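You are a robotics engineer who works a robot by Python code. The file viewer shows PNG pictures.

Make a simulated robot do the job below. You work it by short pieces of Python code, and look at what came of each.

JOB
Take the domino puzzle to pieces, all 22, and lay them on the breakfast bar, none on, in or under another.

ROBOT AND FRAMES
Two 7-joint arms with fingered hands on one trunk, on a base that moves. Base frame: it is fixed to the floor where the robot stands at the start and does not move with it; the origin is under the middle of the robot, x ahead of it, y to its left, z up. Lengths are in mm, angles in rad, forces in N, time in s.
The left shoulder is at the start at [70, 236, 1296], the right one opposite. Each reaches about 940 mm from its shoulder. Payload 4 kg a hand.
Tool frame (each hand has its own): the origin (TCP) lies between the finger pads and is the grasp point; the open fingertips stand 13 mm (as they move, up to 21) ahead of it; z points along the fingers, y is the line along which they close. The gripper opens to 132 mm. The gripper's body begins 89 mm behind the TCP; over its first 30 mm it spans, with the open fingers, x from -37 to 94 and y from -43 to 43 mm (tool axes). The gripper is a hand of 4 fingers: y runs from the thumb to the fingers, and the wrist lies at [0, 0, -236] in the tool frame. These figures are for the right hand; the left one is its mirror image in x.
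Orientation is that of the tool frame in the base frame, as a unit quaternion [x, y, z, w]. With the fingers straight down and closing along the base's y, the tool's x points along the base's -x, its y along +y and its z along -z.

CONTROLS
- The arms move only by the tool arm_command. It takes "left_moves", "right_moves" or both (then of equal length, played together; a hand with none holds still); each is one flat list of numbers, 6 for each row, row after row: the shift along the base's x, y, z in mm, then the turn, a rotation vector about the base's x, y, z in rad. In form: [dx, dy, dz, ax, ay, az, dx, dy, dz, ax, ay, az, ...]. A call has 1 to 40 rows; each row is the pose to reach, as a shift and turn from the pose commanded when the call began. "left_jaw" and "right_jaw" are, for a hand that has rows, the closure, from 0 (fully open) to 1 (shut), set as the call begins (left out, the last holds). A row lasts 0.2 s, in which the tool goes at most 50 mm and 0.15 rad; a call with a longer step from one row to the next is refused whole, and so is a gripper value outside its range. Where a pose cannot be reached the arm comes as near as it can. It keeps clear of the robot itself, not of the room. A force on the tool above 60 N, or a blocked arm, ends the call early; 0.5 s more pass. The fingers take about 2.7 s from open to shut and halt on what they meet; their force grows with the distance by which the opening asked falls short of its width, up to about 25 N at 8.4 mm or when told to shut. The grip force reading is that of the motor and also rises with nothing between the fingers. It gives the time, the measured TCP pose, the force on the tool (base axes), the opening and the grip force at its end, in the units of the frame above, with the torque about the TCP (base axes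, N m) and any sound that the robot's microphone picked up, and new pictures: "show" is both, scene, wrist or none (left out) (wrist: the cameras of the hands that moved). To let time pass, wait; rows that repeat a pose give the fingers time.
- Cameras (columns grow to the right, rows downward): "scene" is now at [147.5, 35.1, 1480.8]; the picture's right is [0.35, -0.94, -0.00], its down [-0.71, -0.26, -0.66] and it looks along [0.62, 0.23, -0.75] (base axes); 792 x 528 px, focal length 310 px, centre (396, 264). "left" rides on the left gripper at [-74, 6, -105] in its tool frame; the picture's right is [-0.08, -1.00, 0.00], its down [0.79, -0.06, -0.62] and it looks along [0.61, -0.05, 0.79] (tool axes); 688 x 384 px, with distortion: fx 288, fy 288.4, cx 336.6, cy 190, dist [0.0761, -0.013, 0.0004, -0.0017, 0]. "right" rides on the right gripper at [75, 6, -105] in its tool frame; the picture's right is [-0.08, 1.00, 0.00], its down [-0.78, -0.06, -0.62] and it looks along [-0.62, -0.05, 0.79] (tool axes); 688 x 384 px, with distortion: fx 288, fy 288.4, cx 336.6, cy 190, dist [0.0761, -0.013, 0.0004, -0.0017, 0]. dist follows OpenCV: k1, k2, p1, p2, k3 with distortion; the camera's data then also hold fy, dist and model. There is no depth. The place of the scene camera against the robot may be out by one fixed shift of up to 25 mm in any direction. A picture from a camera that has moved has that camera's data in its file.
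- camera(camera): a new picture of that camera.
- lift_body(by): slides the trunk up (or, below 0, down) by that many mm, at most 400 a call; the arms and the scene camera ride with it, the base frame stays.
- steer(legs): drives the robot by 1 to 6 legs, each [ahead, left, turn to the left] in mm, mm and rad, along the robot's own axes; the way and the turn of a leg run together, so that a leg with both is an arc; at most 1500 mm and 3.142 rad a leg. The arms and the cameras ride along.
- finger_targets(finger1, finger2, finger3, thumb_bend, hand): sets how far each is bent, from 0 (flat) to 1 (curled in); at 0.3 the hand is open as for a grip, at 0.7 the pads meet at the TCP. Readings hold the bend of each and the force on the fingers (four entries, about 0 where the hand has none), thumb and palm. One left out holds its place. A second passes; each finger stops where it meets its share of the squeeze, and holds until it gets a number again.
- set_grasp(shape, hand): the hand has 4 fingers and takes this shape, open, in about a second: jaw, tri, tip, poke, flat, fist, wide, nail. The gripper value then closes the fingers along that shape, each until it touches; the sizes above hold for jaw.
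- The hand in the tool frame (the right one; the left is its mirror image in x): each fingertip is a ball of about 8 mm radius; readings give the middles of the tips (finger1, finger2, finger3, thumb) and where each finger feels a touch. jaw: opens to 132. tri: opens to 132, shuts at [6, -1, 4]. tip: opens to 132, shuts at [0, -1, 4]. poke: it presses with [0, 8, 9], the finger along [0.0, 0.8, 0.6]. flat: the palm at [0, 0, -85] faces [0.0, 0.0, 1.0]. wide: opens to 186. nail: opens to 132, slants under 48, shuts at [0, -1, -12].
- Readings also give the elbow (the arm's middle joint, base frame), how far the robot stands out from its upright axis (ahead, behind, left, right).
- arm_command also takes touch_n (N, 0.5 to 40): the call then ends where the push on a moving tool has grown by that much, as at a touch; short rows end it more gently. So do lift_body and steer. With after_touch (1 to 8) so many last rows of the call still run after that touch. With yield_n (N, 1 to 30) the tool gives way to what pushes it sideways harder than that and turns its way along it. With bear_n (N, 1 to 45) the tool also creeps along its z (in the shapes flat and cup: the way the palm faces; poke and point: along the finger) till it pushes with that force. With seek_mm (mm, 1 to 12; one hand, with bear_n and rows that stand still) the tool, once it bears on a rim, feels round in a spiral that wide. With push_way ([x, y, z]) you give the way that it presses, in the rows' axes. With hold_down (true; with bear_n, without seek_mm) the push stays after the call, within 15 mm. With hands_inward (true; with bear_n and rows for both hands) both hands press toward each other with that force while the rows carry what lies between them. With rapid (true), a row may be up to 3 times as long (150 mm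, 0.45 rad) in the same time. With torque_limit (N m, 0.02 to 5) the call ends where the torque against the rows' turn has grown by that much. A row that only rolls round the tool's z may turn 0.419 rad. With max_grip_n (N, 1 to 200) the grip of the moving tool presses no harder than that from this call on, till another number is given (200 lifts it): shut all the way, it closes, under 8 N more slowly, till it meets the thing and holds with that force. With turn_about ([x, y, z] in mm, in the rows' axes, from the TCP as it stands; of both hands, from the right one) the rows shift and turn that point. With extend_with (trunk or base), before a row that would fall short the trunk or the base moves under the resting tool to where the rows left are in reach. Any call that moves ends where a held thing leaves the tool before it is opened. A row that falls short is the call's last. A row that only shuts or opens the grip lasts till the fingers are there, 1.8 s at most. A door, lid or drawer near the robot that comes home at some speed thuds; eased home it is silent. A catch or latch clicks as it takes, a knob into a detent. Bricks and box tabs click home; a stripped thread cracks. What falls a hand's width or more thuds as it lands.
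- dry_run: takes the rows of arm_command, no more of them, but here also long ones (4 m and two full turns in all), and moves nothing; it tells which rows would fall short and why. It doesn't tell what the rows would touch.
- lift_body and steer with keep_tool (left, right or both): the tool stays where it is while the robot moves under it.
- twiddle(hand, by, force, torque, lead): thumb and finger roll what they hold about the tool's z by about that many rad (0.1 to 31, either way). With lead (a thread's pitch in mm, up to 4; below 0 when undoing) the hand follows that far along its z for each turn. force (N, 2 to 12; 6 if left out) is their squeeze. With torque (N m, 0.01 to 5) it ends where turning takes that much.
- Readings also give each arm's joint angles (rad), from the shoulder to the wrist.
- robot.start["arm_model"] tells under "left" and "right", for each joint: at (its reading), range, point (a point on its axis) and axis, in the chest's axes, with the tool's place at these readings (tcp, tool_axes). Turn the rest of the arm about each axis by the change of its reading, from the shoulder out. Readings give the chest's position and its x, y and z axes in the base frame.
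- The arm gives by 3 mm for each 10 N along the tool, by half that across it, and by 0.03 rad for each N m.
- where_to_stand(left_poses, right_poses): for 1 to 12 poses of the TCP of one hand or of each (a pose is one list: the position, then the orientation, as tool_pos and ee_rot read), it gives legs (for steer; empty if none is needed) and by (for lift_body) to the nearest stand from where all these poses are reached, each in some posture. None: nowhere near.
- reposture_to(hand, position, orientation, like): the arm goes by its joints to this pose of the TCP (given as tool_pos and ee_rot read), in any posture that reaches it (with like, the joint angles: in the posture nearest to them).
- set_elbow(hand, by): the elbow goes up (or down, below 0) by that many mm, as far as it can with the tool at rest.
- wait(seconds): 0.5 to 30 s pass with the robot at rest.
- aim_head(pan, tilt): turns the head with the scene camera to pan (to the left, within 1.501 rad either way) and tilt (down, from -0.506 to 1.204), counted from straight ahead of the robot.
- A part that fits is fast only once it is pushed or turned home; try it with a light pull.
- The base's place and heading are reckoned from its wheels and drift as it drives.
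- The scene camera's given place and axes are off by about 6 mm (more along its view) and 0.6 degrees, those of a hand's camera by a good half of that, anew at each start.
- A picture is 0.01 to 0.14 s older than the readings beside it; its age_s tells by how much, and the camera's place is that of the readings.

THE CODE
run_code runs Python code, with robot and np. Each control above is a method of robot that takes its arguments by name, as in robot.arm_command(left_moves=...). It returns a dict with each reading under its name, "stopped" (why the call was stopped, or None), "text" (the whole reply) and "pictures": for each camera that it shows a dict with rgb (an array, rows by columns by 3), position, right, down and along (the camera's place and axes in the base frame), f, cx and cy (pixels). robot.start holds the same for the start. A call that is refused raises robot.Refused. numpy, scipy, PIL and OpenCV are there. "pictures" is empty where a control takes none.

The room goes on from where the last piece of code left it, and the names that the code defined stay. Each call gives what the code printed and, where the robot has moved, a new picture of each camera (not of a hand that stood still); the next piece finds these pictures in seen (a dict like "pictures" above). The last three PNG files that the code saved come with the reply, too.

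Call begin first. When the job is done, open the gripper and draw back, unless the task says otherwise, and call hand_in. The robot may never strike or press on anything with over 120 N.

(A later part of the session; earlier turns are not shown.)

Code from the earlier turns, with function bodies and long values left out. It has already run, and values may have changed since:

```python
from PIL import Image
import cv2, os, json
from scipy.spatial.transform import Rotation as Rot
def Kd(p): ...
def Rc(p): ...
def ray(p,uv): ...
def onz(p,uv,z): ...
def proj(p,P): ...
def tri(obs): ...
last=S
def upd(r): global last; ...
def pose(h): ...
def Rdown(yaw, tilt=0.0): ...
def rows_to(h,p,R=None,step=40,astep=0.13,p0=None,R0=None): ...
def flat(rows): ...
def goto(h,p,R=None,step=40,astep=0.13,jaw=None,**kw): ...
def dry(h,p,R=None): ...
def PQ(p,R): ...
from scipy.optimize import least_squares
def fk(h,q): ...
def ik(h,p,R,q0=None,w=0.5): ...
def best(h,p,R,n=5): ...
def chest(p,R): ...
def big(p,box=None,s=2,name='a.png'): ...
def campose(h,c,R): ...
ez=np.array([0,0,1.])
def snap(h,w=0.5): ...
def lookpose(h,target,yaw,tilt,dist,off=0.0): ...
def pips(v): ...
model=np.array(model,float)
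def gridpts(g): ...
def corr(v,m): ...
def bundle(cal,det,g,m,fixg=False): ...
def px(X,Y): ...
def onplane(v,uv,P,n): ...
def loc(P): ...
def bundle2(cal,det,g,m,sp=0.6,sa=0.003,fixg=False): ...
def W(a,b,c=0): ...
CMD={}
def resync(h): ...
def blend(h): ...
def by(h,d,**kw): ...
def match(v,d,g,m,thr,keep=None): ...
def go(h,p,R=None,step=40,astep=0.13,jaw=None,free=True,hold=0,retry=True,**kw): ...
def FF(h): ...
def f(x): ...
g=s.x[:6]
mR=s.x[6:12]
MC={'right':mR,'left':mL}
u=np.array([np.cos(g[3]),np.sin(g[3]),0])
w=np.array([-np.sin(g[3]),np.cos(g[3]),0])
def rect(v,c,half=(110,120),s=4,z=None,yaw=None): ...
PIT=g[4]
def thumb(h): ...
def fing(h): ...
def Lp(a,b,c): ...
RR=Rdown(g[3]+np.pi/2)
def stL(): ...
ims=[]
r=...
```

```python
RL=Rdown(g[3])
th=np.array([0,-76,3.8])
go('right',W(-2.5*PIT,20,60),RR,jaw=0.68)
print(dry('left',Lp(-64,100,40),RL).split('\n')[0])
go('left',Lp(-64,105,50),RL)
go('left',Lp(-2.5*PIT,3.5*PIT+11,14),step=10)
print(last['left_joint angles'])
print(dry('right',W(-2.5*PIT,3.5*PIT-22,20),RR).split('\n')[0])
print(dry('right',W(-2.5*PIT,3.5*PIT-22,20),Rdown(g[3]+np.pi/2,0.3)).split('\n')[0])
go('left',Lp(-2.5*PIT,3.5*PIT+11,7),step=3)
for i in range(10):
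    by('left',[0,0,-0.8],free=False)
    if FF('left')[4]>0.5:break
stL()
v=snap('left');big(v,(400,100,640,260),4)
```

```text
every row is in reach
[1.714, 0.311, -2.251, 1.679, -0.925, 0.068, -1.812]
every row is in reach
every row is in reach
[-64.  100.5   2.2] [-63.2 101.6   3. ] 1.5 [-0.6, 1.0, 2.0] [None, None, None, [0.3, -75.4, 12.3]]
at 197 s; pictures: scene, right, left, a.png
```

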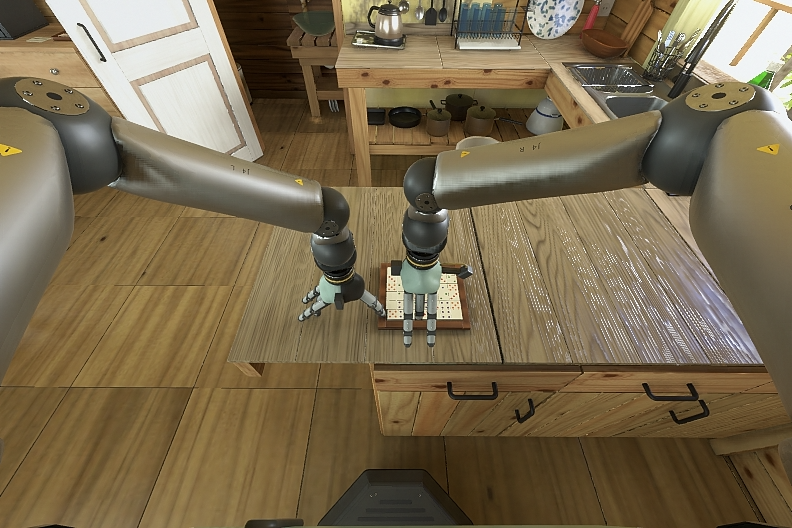

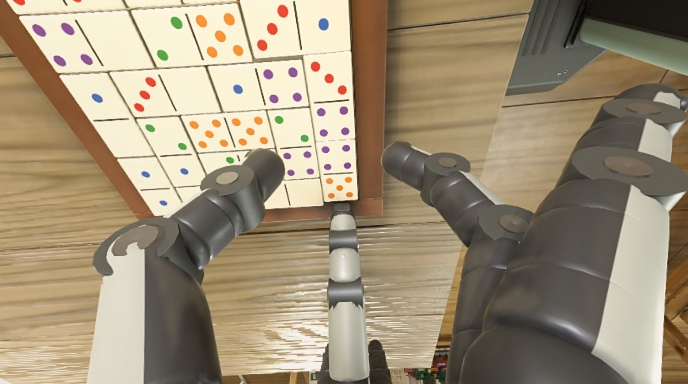

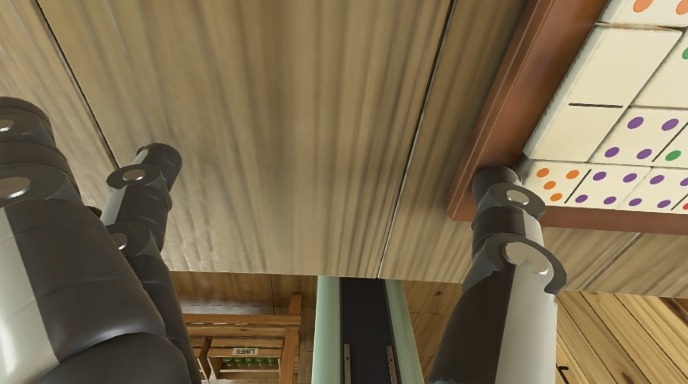

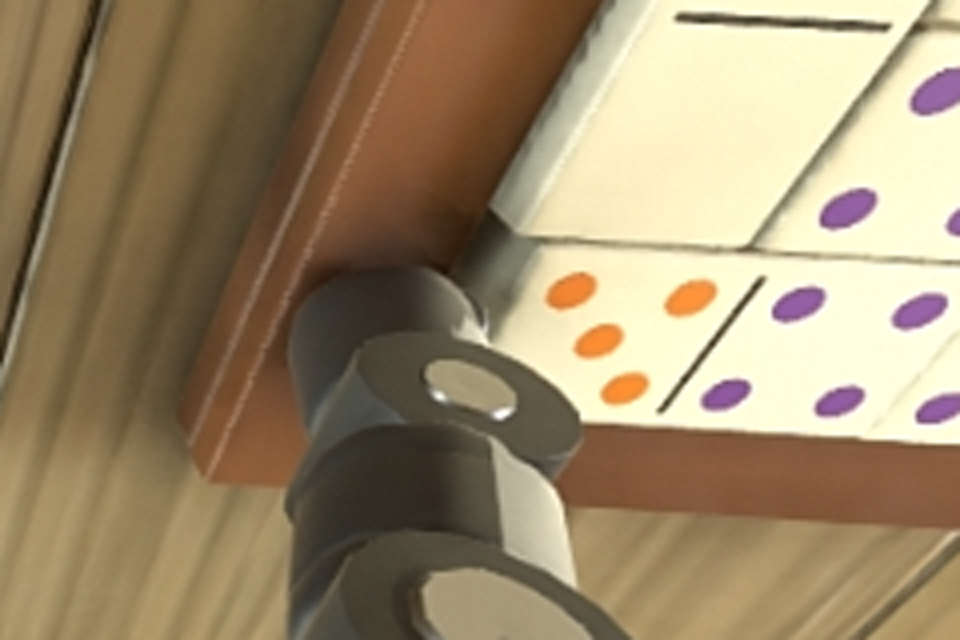

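```python
by('left',[0,0,1.5],free=False)
go('right',W(-2.5*PIT,3.5*PIT-26,40),RR,step=10,jaw=0.66)
by('left',[0,0,-0.9]-w*2.5,free=False);stL()
for i in range(12):
    by('left',-w*0.7,free=False);stL()
    t=last.get('left_touch')
    if FF('left')[4]>1.6:break
v=snap('right');big(v,(270,130,420,260),5)
```

```text
[-64.   98.    2.8] [-63.6  96.7   3.7] 0.6 [-0.4, -0.2, -0.3] [None, None, None, [-0.3, -75.8, 12.5]]
[-64.   97.3   2.8] [-64.8  96.3   4.7] 0.3 [-0.9, 0.6, 0.7] [None, None, None, [-0.3, -76.7, 11.9]]
[-64.   96.6   2.8] [-64.6  95.7   2.7] 1.6 [0.5, 0.0, 2.0] [None, None, None, [-0.4, -76.4, 11.8]]
[-64.   95.9   2.8] [-64.2  94.3   3.7] 2.0 [-0.9, 0.9, 2.1] [None, None, None, [-0.1, -75.8, 11.9]]
at 202 s; pictures: scene, right, left, a.png
```

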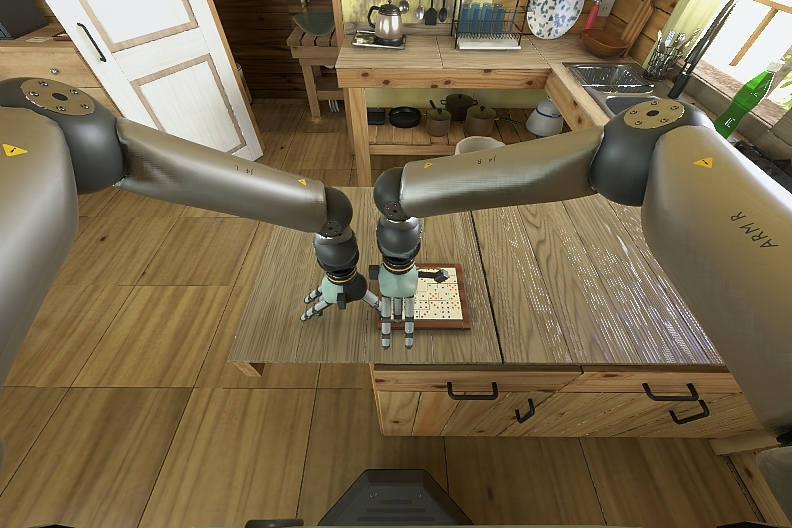

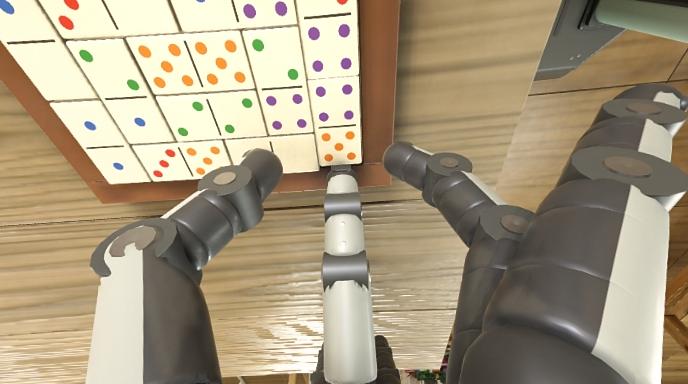

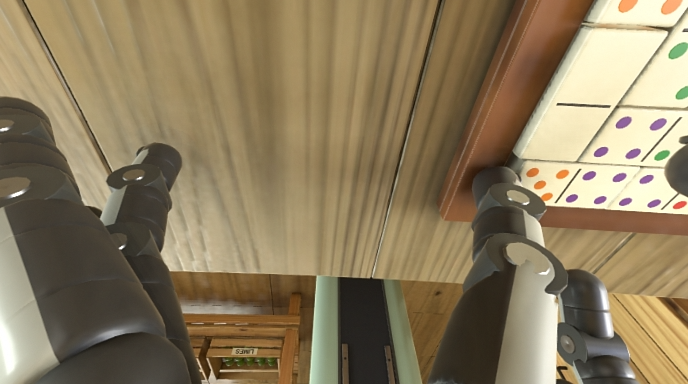

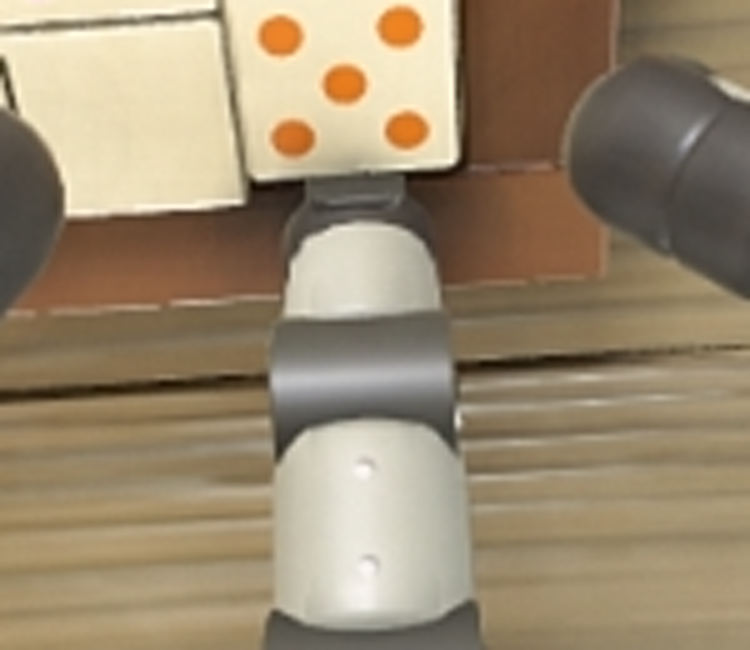

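```python
by('left',[0,0,0.5],free=False);stL()
for i in range(8):
    by('left',-w*0.7,free=False);stL()
    t=last.get('left_touch')
    if FF('left')[4]>1.6 and t and t[3] and t[3][1]<-80:break
v=snap('right');big(v,(270,130,420,260),4)
```

```text
[-64.   95.9   3.3] [-64.8  94.8   6. ] 0.7 [0.2, -0.2, 0.8] [None, None, None, [0.2, -76.1, 12.0]]
[-64.   95.2   3.3] [-64.2  96.8   3.2] 0.9 [0.3, 0.3, 1.6] [None, None, None, [0.6, -74.6, 12.3]]
[-64.   94.5   3.3] [-64.2  96.7   3.2] 1.1 [-0.1, 0.0, 1.6] [None, None, None, [-0.4, -74.8, 11.8]]
[-64.   93.8   3.3] [-66.5  95.7   5.4] 1.9 [0.7, 1.2, 1.2] [None, None, None, [-3.3, -80.1, 11.5]]
at 204 s; pictures: scene, a.png
```

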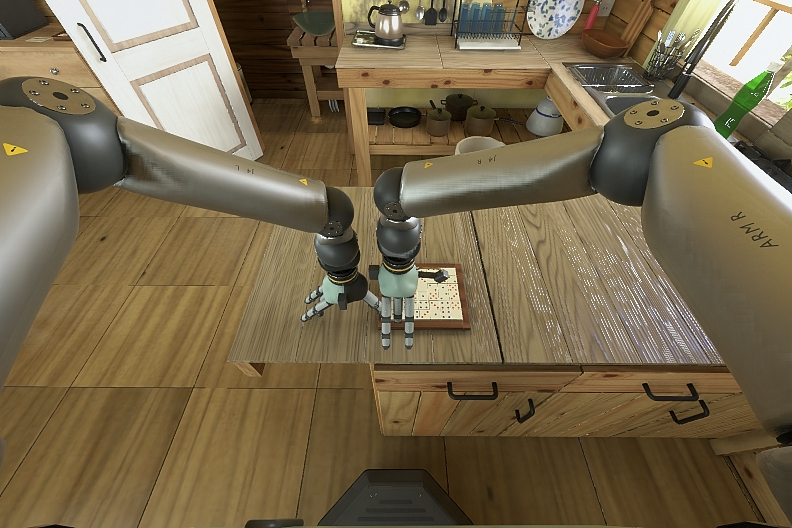

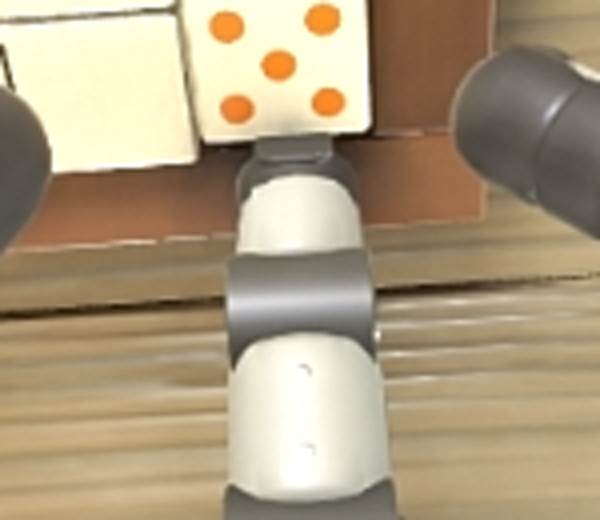

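```python
ims=[]
by('left',-w*0.9,free=False);stL()
for i in range(6):
    F=FF('left')[4]
    by('left',ez*1.2-w*np.clip(0.1+(2.0-F)*0.4,-0.1,0.8),free=False);stL()
    if i in(2,5):ims.append(robot.camera(camera='right')['pictures']['right']['rgb'][60:240,250:450])
Image.fromarray(cv2.resize(np.hstack(ims),None,fx=3,fy=3,interpolation=cv2.INTER_CUBIC)).save('a.png')
```

```text
[-64.   92.9   3.3] [-65.9  94.4   6.4] 2.1 [-0.4, 2.1, 0.1] [None, None, None, [-2.4, -83.0, 9.4]]
[-64.   92.9   4.5] [-65.8  93.8   5.5] 2.6 [-0.3, 3.0, 0.4] [None, None, None, [-3.9, -83.1, 11.3]]
[-64.   93.    5.7] [-65.7  93.7   5.5] 2.4 [-0.7, 2.0, -0.1] [None, None, None, [-3.3, -84.3, 10.2]]
[-64.   93.    6.9] [-65.3  93.7   8.3] 2.5 [-0.5, 2.0, 0.7] [None, None, None, [-3.3, -84.3, 10.5]]
[-64.   93.1   8.1] [-64.9  94.1   8.6] 1.8 [-0.9, 1.5, 0.5] [None, None, None, [-3.0, -84.4, 11.4]]
[-64.   92.9   9.3] [-64.5  93.5  10.2] 1.4 [0.0, 1.4, -0.3] [None, None, None, [-1.5, -83.7, 10.9]]
[-64.   92.6  10.5] [-65.6  93.4  11.8] 0.7 [-0.2, 0.3, -0.1] [None, None, None, [-2.3, -83.5, 10.6]]
at 208 s; pictures: scene, left, a.png
```

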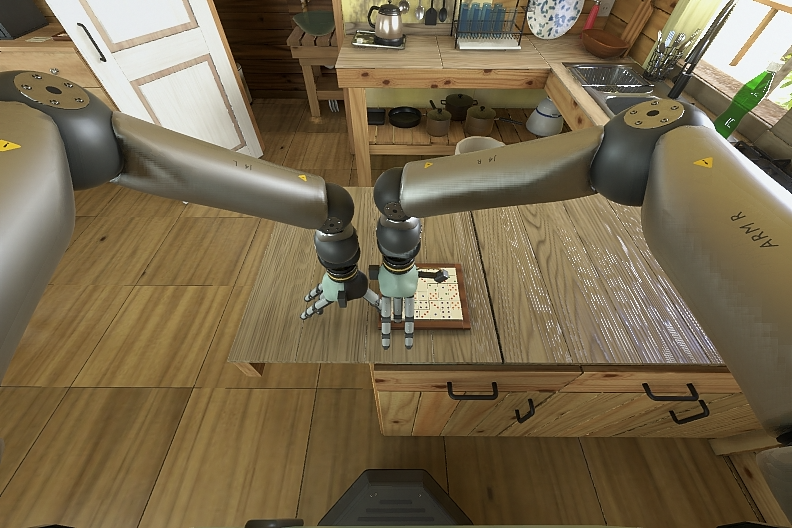

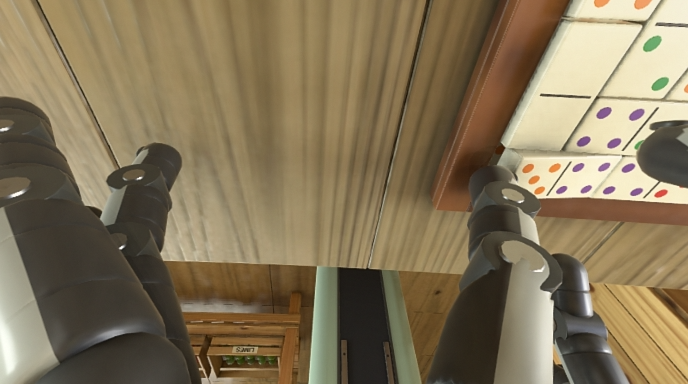

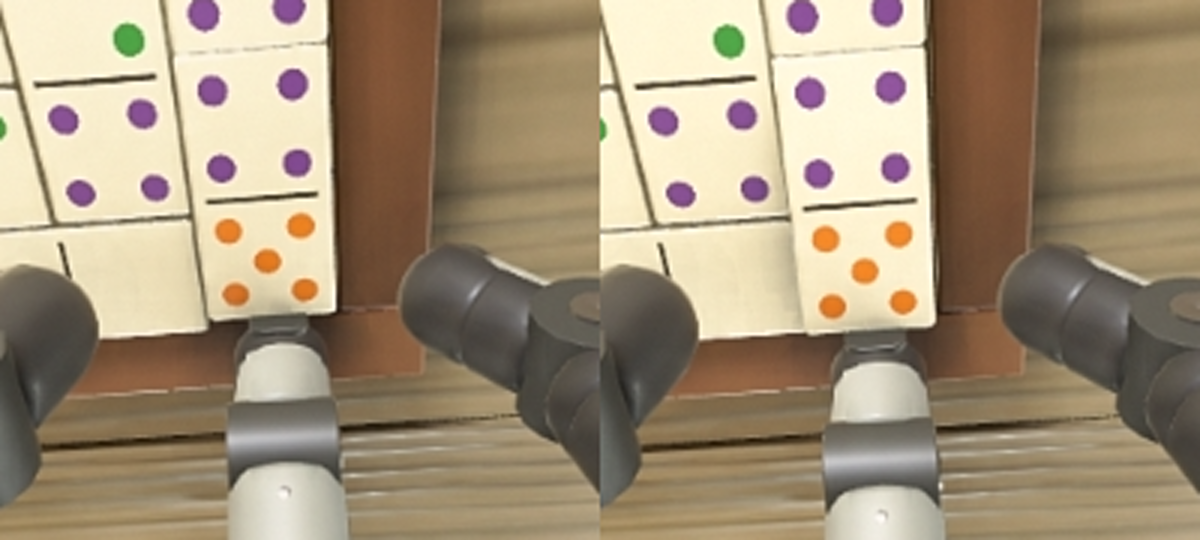

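```python
by('left',-w*0.7,free=False);stL()
for i in range(11):
    F=FF('left')[4]
    if F<0.2:break
    hh=loc(CMD['left'][0]+RL.apply(th))[2]-4
    by('left',ez*1.2*(F>0.9)-w*np.clip(1.2*hh/50+(2.0-F)*0.35,-0.1,1.0),free=False);stL()
v=snap('right',0);big(v,(220,60,460,260),4)
```

```text
[-64.   91.9  10.5] [-64.9  95.5  11.4] 1.6 [-0.3, 2.0, 0.4] [None, None, None, [-0.8, -82.8, 11.2]]
[-64.   91.6  11.7] [-64.2  95.3  11.7] 2.6 [-1.2, 2.5, -0.5] [None, None, None, [-2.8, -82.2, 11.8]]
[-64.   91.6  12.9] [-65.1  94.   13.7] 3.2 [-1.5, 4.3, 0.0] [None, None, None, [-3.2, -83.1, 10.9]]
[-64.   91.7  14.1] [-64.4  92.7  14.8] 2.0 [-1.1, 1.8, 0.6] [None, None, None, [-5.2, -83.9, 10.9]]
[-64.   91.5  15.3] [-64.5  93.   17.2] 2.0 [-0.4, 1.5, 0.2] [None, None, None, [-4.2, -82.6, 11.4]]
[-64.   91.2  16.5] [-63.5  92.2  17.2] 1.7 [-1.1, 1.8, 0.1] [None, None, None, [-1.7, -83.1, 10.6]]
[-64.   90.8  17.7] [-64.   93.   17.8] 1.3 [-0.4, 2.3, 1.5] [None, None, None, [-4.2, -82.7, 10.0]]
[-64.   90.2  18.9] [-62.9  92.6  20.6] 1.4 [0.0, 1.6, 0.1] [None, None, None, [-2.7, -82.2, 11.2]]
[-64.   89.7  20.1] [-64.4  91.6  20.4] 1.2 [-0.1, 0.5, 0.3] [None, None, None, [-3.6, -83.7, 11.5]]
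[-64.   89.   21.3] [-64.2  91.1  20.8] 2.5 [-0.8, 1.8, 0.1] [None, None, None, [-2.5, -82.3, 11.1]]
[-64.   88.8  22.5] [-64.2  90.3  24.1] 2.1 [-0.1, 2.4, 0.0] [None, None, None, [-4.2, -82.1, 11.6]]
[-64.   88.4  23.7] [-65.2  90.3  22.9] 1.8 [-0.3, 1.7, 0.7] [None, None, None, [-4.0, -81.3, 11.8]]
at 215 s; pictures: scene, left, a.png
```

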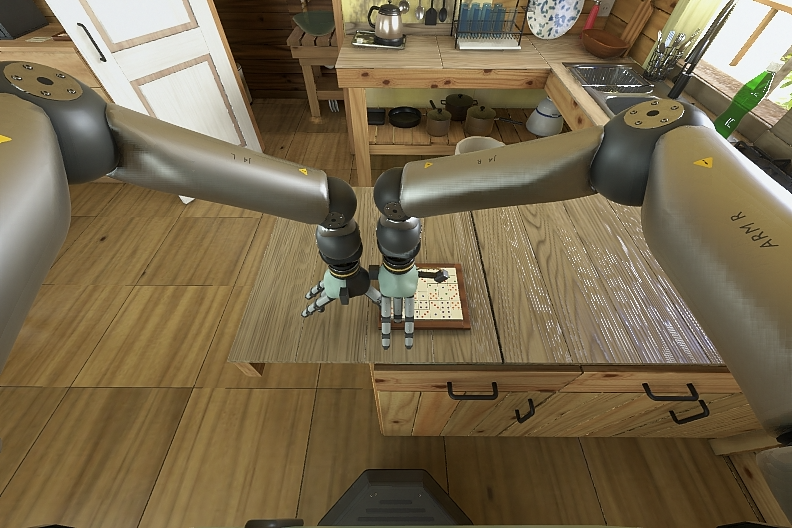

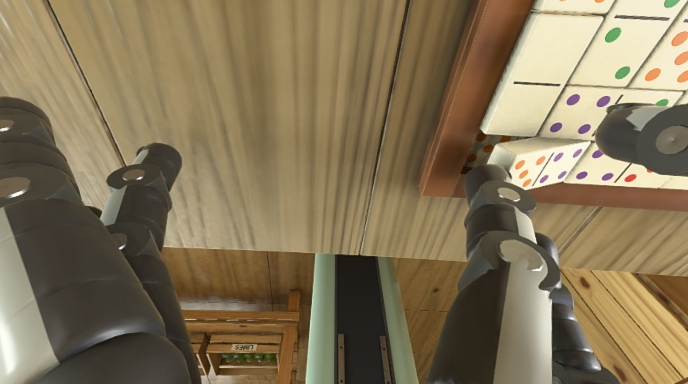

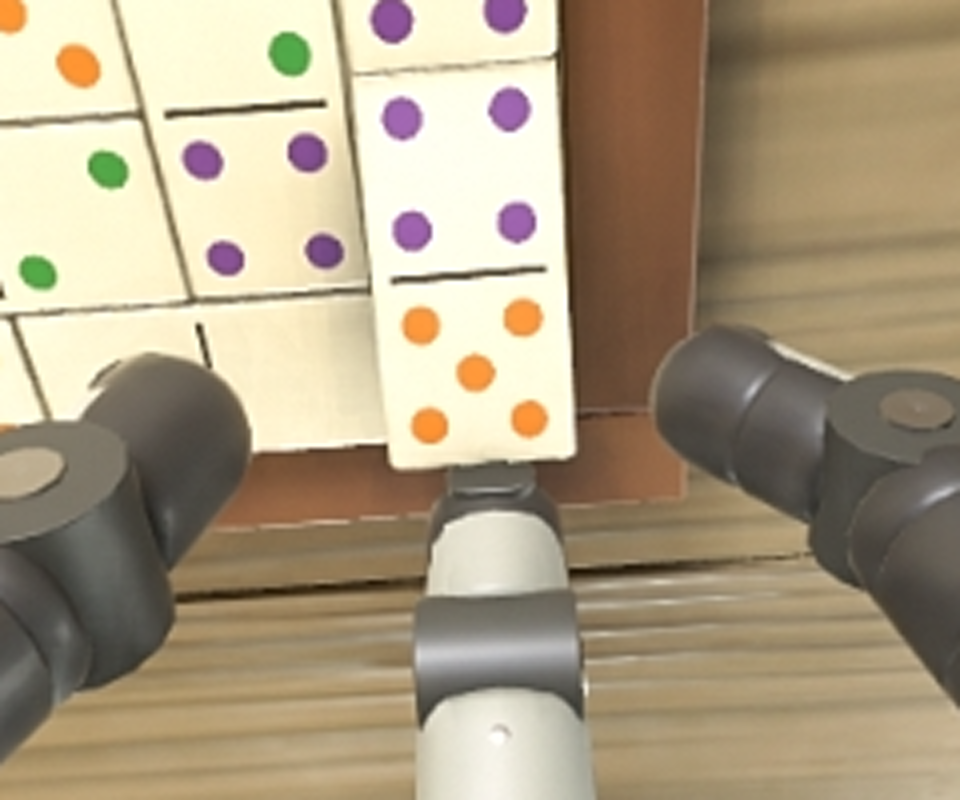

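```python
for i in range(2):
    F=FF('left')[4];hh=loc(CMD['left'][0]+RL.apply(th))[2]-4
    by('left',ez*1.2*(F>0.9)-w*np.clip(1.2*hh/50+(2.0-F)*0.35,-0.1,1.0),free=False);stL()
PO=g[5];HALF=12.6
PAT={0:[],1:[(0,0)],2:[(-1,-1),(1,1)],3:[(-1,-1),(0,0),(1,1)],4:[(-1,-1),(1,1),(1,-1),(-1,1)],5:[(-1,-1),(1,1),(1,-1),(-1,1),(0,0)]}
def dpips(a,b):
    return np.array([(s*HALF+l*PO,t*PO,0,n) for s,n in ((-1,a),(1,b)) for l,t in PAT[n]],float).reshape(-1,4)
v=corr(snap('right',0),mR);d=pips(v)
D=dpips(4,5)
def dp(x):
    R=Rot.from_rotvec(u*x[3])*Rot.from_rotvec([0,0,g[3]+np.pi/2+x[4]])
    return W(*x[:3])+R.apply(D[:,:3]+[25.3,0,0])
x=np.array([-64,35.5,0,0.45,0])
for it in range(3):
    q=proj(v,dp(x));j=[np.argmin(np.linalg.norm(d[:,:2]-q[i],axis=1)+1000*(d[:,2]!=D[i,3])) for i in range(len(D))]
    s=least_squares(lambda x:np.r_[(proj(v,dp(x))-d[j,:2]).ravel(),x[2]/1.0],x,loss='soft_l1');x=s.x
print(x.round(2),s.fun.round(1))
print(loc(v['tp']),loc(v['position']-v['tR'].apply([75,6,-105])-Rc(v).T@mR[:3]),loc(CMD['right'][0]),last['right_fingertips'])
```

```text
[-64.   87.8  24.9] [-64.6  89.9  26. ] 2.4 [-0.2, 2.0, 0.5] [None, None, None, [-3.5, -82.1, 10.3]]
[-64.   87.5  26.1] [-65.8  88.3  26.6] 1.6 [-0.4, 2.2, 1.3] [None, None, None, [-2.9, -82.8, 11.3]]
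[-63.13  33.83  -0.15   0.4   -0.  ] [-0.2 -0.4 -0.1  0.1 -0.   0.1  0.1 -0.2  0.2  0.3 -0.2 -0.1  0.1 -0.1  0.1  0.3  0.   0.1 -0.2]
[-61.80817505  61.98521146  41.11082139] [-61.56694166  62.31029509  40.66002778] [-63.58680235  63.24255438  40.2351369 ] [[23.2, 100.7, -10.2], [0.2, 30.1, 4.7], [-23.2, 102.0, -11.7], [0.2, -31.7, 3.8]]
at 216 s; pictures: scene, left
```

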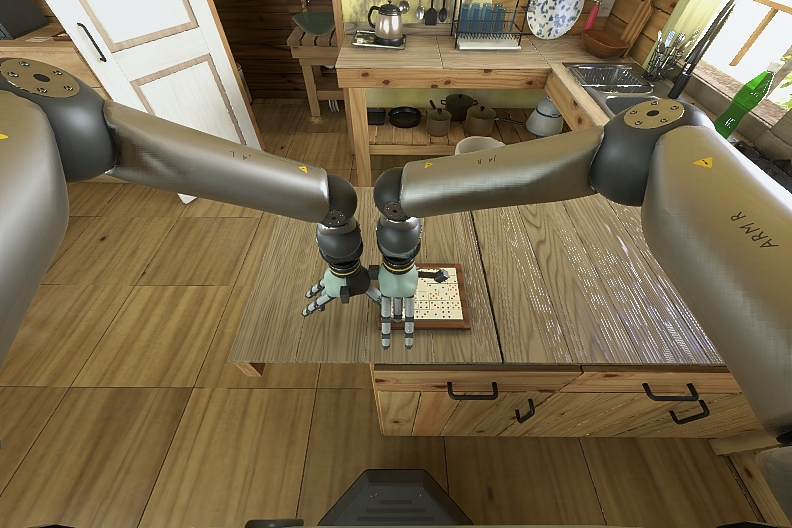

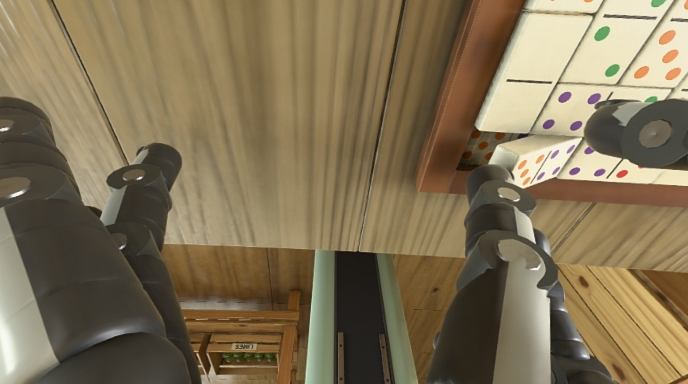

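```python
def keepL():
    F=FF('left')[4]
    if 0.15<F<1.3: by('left',-w*0.5,free=False)
    return F
R1=Rdown(g[3]+np.pi/2,0.33)
pg=W(-63.1,73.8,12.4)-R1.apply([0,-0.8,4.3])
p0=CMD['right'][0].copy();R0=CMD['right'][1]
for k in (0.3,0.6,0.85,1.0):
    go('right',p0+(pg+ez*1.5-p0)*k,Rot.from_rotvec((R1*R0.inv()).as_rotvec()*k)*R0,step=2,astep=0.025,retry=False)
    print(keepL(),FF('right'),loc(pose('right')[0]).round(1),loc(pg).round(1))
v=snap('right',0);big(v,(220,80,460,260),4)
```

```text
2.1 [0.1, 0.0, 0.0, 0.2, 0.0, 0.0] [-63.3  65.9  34.1] [-63.9  72.4  16.5]
2.4 [0.1, 0.0, 0.0, 0.0, 0.0, 0.0] [-63.   69.4  26.7] [-63.9  72.4  16.5]
2.0 [0.0, 0.0, 0.0, 0.1, 0.0, 0.0] [-64.1  71.7  23.4] [-63.9  72.4  16.5]
2.6 [0.0, 0.1, 0.1, 0.0, 0.0, 0.0] [-64.4  72.7  17.9] [-63.9  72.4  16.5]
at 220 s; pictures: scene, right, a.png
```

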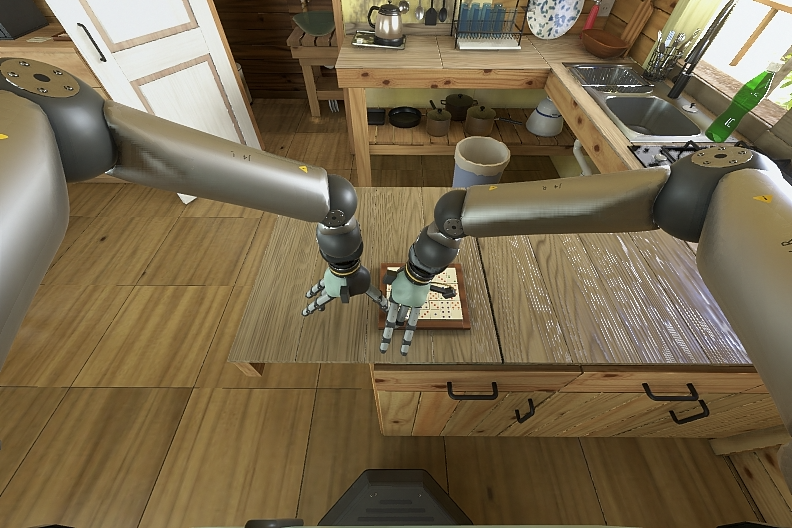

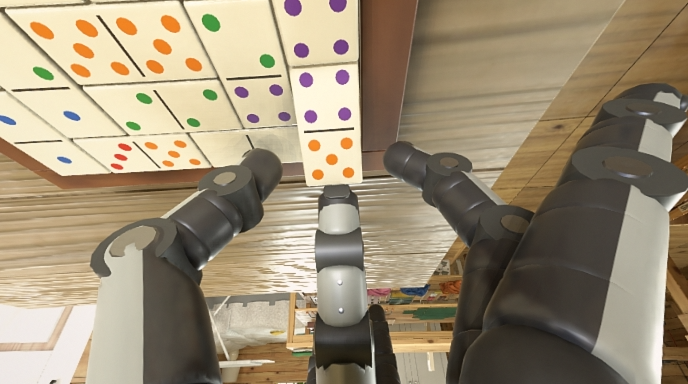

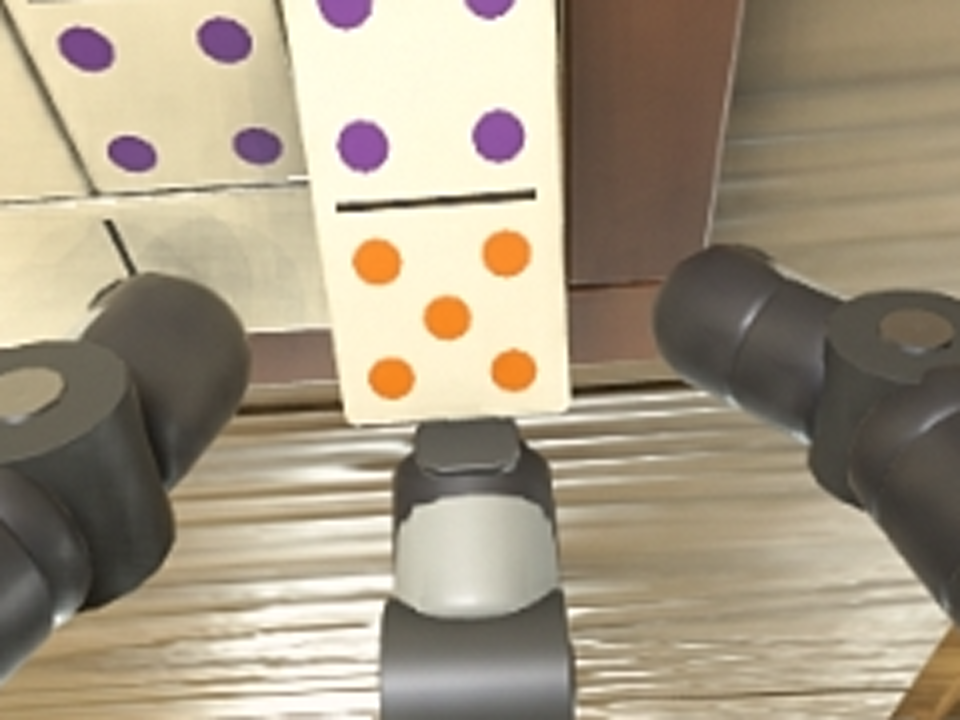

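```python
for i in range(2):
    by('right',[0,0,-0.8],free=False);print(FF('right'),keepL())
    if max(FF('right'))>0.4:break
r=by('right',[0,0,0],jaw=0.9,max_grip_n=8,hold=6,free=False)
print(r['right_width'],FF('right'),r.get('right_touch'),r['right_fingertips'],FF('left'),r['right_wrist_force'])
v=snap('right',0.5);big(v,(220,80,460,260),3)
print(last['right_width'],FF('right'),last.get('right_touch'))
```

```text
[0.0, 0.0, 0.1, 0.0, 0.1, 0.0] 2.3
[0.0, 0.0, 0.0, 0.0, 0.5, 0.0] 2.3
22.0 [0.0, 3.4, 0.0, 0.1, 4.0, 0.0] [None, [-0.4, 12.5, 4.5], None, [1.0, -15.2, 6.1]] [[23.0, 87.3, -2.1], [0.3, 17.3, 4.9], [-22.9, 90.5, -2.7], [0.0, -21.0, 3.1]] [0.0, 0.0, 0.1, 0.0, 2.2, 0.1] [0.3, 0.2, 1.0]
22.0 [0.1, 3.5, 0.0, 0.0, 3.9, 0.0] [None, [-0.1, 12.0, 4.6], None, [1.3, -14.3, 4.9]]
at 225 s; pictures: scene, right, a.png
```

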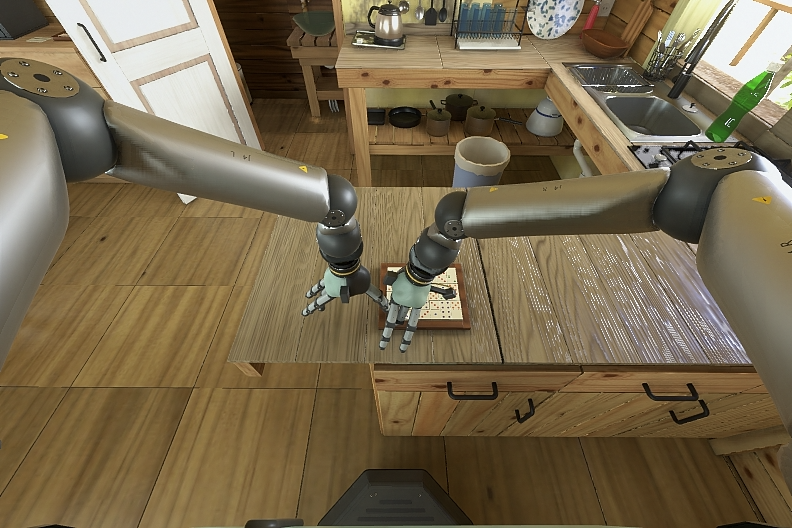

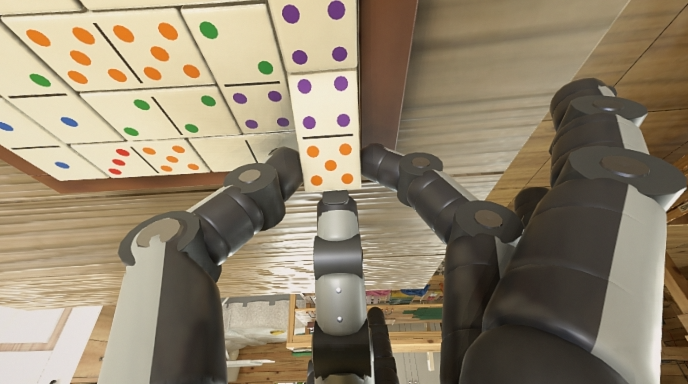

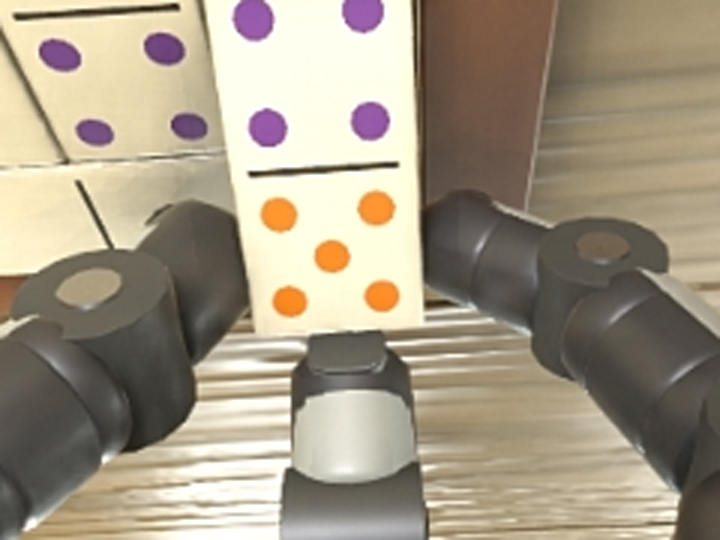

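```python
by('left',w*10,step=2,free=False)
by('left',w*60+ez*50,step=15)
by('right',w*3+ez*6,step=1.5,free=False);print(FF('right'),last['right_wrist_force'])
by('right',ez*34,step=5);print(FF('right'),last['right_width'],last.get('right_touch'))
```

```text
[0.0, 3.3, 0.0, 0.0, 3.2, 0.0] [0.5, -0.4, -0.4]
[0.0, 2.9, 0.1, 0.0, 2.7, 0.0] 21.3 [None, [0.5, 12.3, 4.5], None, [-0.5, -13.4, 4.1]]
at 231 s; pictures: scene, right, left
```

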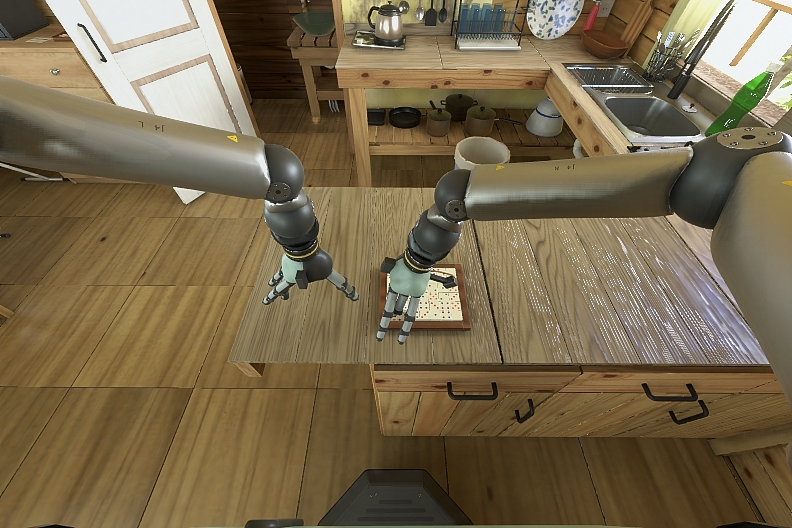

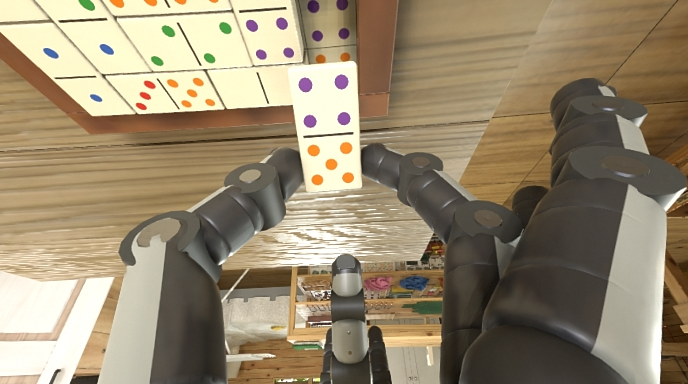

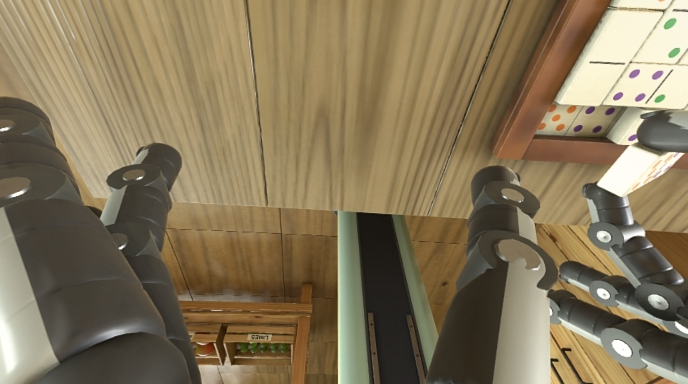

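```python
D45=dpips(4,5)
v=corr(snap('right'),mR);d=pips(v)
tp,tR=v['position']-Rc(v).T@mR[:3]-v['tR'].apply([75,6,-105]),v['tR']
def dp(x): # in tool frame; domino +l toward tool -x, top normal toward -z
    R=Rot.from_rotvec(x[3:])*Rot.from_quat([0,1,0,0])
    return tp+tR.apply(x[:3]+R.apply(D45[:,:3]))
x=np.array([17,-1,2,0,-0.1,0.])
for it in range(3):
    q=proj(v,dp(x));j=[np.argmin(np.linalg.norm(d[:,:2]-q[i],axis=1)+1000*(d[:,2]!=D45[i,3])) for i in range(len(D45))]
    s=least_squares(lambda x:(proj(v,dp(x))-d[j,:2]).ravel(),x,loss='soft_l1');x=s.x
print(x.round(2),s.fun.round(1));xh=x
ZT=-19.4
for a,b in [(160,-70),(140,-70),(160,0)]:
    print(a,b,dry('right',W(a,b,10),Rdown(g[3])).split('\n')[0][:120])
for a,b in [(130,150),(130,380),(170,260),(200,260),(150,50),(-140,380),(-140,150)]:
    print(a,b,dry('left',W(a,b,10),Rdown(g[3]+np.pi/2)).split('\n')[0][:120])
sc=robot.camera(camera='scene')['pictures']['scene']
print([loc(P).round().tolist() for P in onz(sc,[(229,362),(289,187),(500,362),(466,188),(378,330),(470,330)],g[2]+ZT)])
```

```text
[16.98 -0.03  1.48  0.02 -0.19 -0.  ] [ 0.  -0.1  0.1 -0.1  0.  -0.  -0.   0.   0.   0.1 -0.  -0.1  0.1 -0.1 -0.2  0.1  0.   0.1]
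160 -70 right hand would fall short: row 13 (row 13: joint 3 at its end (1 is at the shoulder); short by 23.0 mm and 0.122 rad; 
140 -70 right hand would fall short: row 13 (row 13: joint 3 at its end (1 is at the shoulder); short by 5.0 mm and 0.035 rad; a
160 0 right hand would fall short: row 12, 13 (row 12: joint 3 at its end (1 is at the shoulder); short by 14.0 mm and 0.087 r
130 150 left hand would fall short: row 13 (row 13: joint 3 at its end (1 is at the shoulder); short by 10.0 mm and 0.07 rad; an
130 380 every row is in reach
170 260 left hand would fall short: row 12, 13 (row 12: joint 3 at its end (1 is at the shoulder); short by 16.0 mm and 0.087 ra
200 260 left hand would fall short: row 11, 12, 13 (row 11: joint 3 at its end (1 is at the shoulder); short by 22.0 mm and 0.12
150 50 left hand would fall short: row 11, 12, 13 (row 11: joint 3 at its end (1 is at the shoulder); short by 17.0 mm and 0.08
-140 380 every row is in reach
-140 150 every row is in reach
[[-172.0, 435.0, -19.0], [442.0, 442.0, -19.0], [-163.0, -165.0, -19.0], [445.0, -167.0, -19.0], [-90.0, 109.0, -19.0], [-87.0, -109.0, -19.0]]
at 231 s; pictures: scene
```

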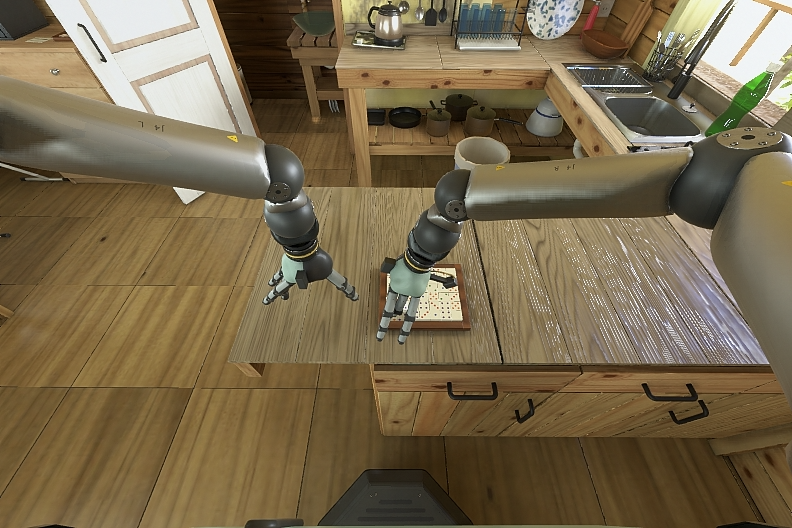

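```python
by('right',ez*35,step=10);by('left',ez*30,step=15)
r=upd(robot.steer(legs=[[65,-80,0]]));print(r['stopped'],r['robot x, y, heading'],r['right_width'],FF('right'))
resync('left');resync('right')
present=np.ones(21,bool);present[4]=False
go('right',W(0,-10,95),Rdown(g[3]+np.pi/2,0.0),step=20)
def fitgrid(vs,h):
    keep=present[model[:,5].astype(int)]
    ds=[pips(v) for v in vs];M=[match(v,d,g,MC[h],4,keep) for v,d in zip(vs,ds)]
    def f(x):
        gg=np.r_[x[:4],g[4:]];P=gridpts(gg)
        return np.concatenate([(proj(corr(v,MC[h]),P[m[:,0]])-d[m[:,1],:2]).ravel() for v,d,m in zip(vs,ds,M)])
    s=least_squares(f,g[:4],loss='soft_l1');print([len(m) for m in M],s.x.round(3),s.fun.std().round(2));return s.x
vs=[snap('right')]
go('right',W(0,-50,85),step=20);vs.append(snap('right'))
x=fitgrid(vs,'right');print(g.round(3))
```

```text
None [221.4, -34.3, 0.229] 21.2 [0.0, 2.8, 0.1, 0.0, 2.8, 0.0]
[46, 65] [712.322  99.464 914.358   0.22 ] 0.92
[713.415  98.037 914.289   0.215  25.575   6.623]
at 238 s; pictures: scene, right, left
```

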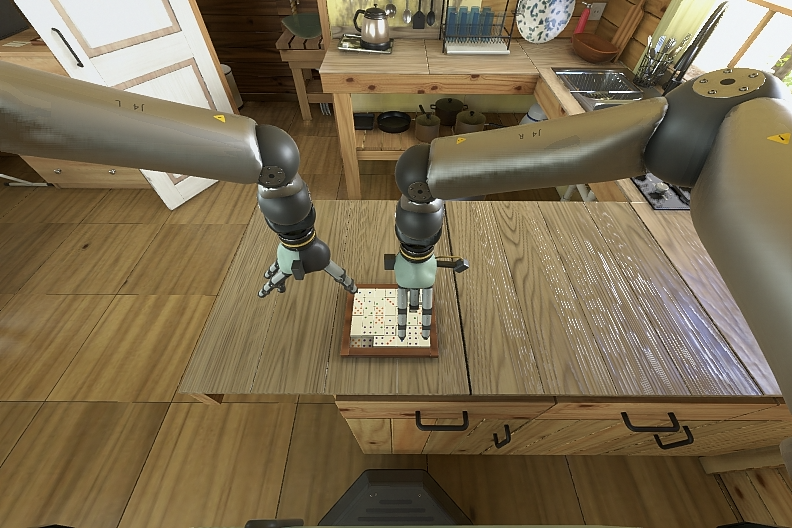

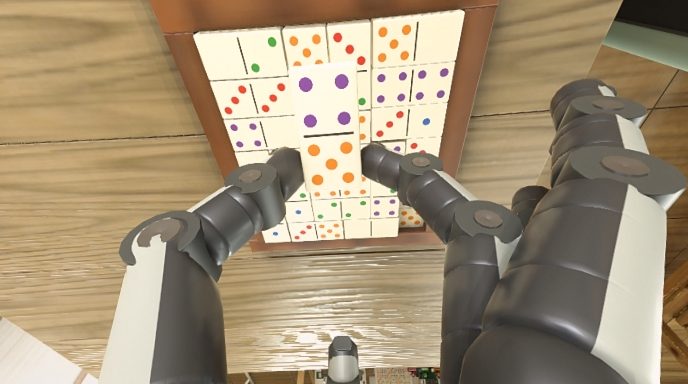

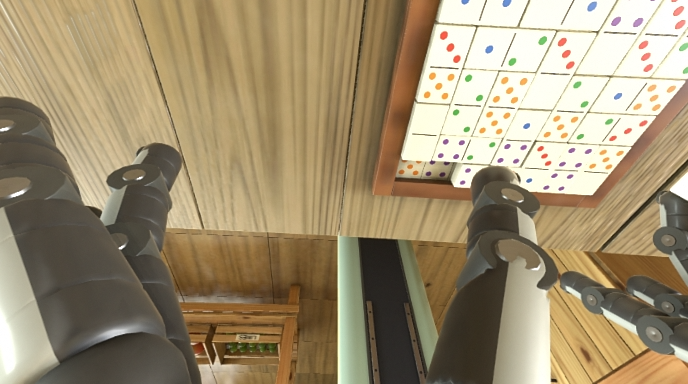

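```python
g[:4]=x;g[2]=914.3
u=np.array([np.cos(g[3]),np.sin(g[3]),0]);w=np.array([-np.sin(g[3]),np.cos(g[3]),0]);U0,W0,O0=u.copy(),w.copy(),g[:3].copy()
by('left',w*100,step=25)
R=Rdown(g[3],-0.08)
print(R.apply([42,0,18]),R.apply([0,0,14.7]))
p=W(178,-95,ZT+15)
print(dry('right',p,R).split('\n')[0])
go('right',p+ez*60,R,step=25)
go('right',p+ez*7,R,step=8)
print(FF('right'),last['right_joint angles'])
for i in range(12):
    r=by('right',[0,0,-1],free=False)
    print(loc(pose('right')[0]).round(1),r['right_wrist_force'],FF('right'),r.get('right_touch'))
    if r['right_wrist_force'][2]>1.8:break
```

```text
[-42.26502838  -9.42950604 -14.58601357] [ -1.14655729  -0.25580177 -14.65298508]
right hand would fall short: row 12, 13 (row 12: joint 3 at its end (1 is at the shoulder); short by 5.0 mm and 0.035 rad; another posture of the arm reaches the last pose; with extend_with the robot looks for a place from which the rows are in reach)
off [-6.  -0.2  0.8] 0.046
off [-2.5  0.5 53. ] 0.01
off [-3.6  0.9 37.9] 0.016
[0.0, 3.0, 0.0, 0.1, 3.1, 0.1] [1.475, -0.208, -2.538, 0.386, -1.031, 0.859, 0.874]
[174.6 -93.3  40.5] [-0.3, -0.2, -0.7] [0.0, 3.1, 0.0, 0.0, 3.2, 0.0] [None, [0.6, 11.8, 4.7], None, [-0.7, -12.5, 3.9]]
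[174.6 -93.8  40.6] [-0.7, 0.4, 0.3] [0.1, 3.1, 0.0, 0.0, 3.1, 0.0] [None, [-0.5, 12.1, 4.7], None, [0.2, -12.8, 4.5]]
[174.2 -94.   40.2] [0.4, 0.3, -0.4] [0.1, 3.2, 0.0, 0.1, 3.1, 0.0] [None, [-0.4, 11.9, 5.0], None, [-0.3, -13.4, 3.7]]
[175.5 -95.7  38.4] [0.1, 0.3, 0.3] [0.0, 3.1, 0.1, 0.1, 3.1, 0.0] [None, [-0.1, 11.6, 4.8], None, [0.4, -12.8, 3.9]]
[173.4 -95.9  37. ] [0.3, 0.0, -0.3] [0.0, 3.1, 0.0, 0.0, 3.1, 0.0] [None, [-0.9, 11.8, 4.3], None, [-0.4, -14.1, 3.8]]
[173.5 -95.1  36.6] [0.0, 0.4, 0.2] [0.0, 3.1, 0.1, 0.1, 3.2, 0.0] [None, [0.6, 12.3, 4.3], None, [-0.3, -12.9, 4.2]]
[173.  -95.   36.5] [-0.4, -0.3, -0.1] [0.0, 3.1, 0.0, 0.0, 3.1, 0.0] [None, [0.0, 12.3, 5.2], None, [0.3, -13.1, 3.7]]
[173.7 -95.8  34.6] [-0.2, 0.6, -0.7] [0.1, 3.1, 0.1, 0.1, 3.1, 0.1] [None, [-0.3, 11.8, 4.7], None, [0.3, -13.5, 4.7]]
[173.5 -94.1  32.9] [-0.3, -0.1, -0.4] [0.1, 3.1, 0.0, 0.1, 3.1, 0.0] [None, [0.2, 12.4, 4.7], None, [-0.1, -12.7, 5.1]]
[174.2 -95.5  32.2] [-1.3, -0.3, -0.1] [0.1, 3.1, 0.1, 0.0, 3.2, 0.1] [None, [0.5, 12.3, 4.6], None, [0.0, -12.7, 3.5]]
[172.  -95.6  31.9] [0.0, 0.2, -0.4] [0.1, 3.1, 0.0, 0.0, 3.2, 0.1] [None, [0.2, 12.2, 4.8], None, [0.1, -12.4, 3.8]]
[172.4 -95.9  31.6] [0.2, 0.3, -0.5] [0.0, 3.1, 0.1, 0.1, 3.0, 0.0] [None, [0.6, 11.9, 5.1], None, [-0.5, -12.7, 4.7]]
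at 254 s; pictures: scene, right, left
```

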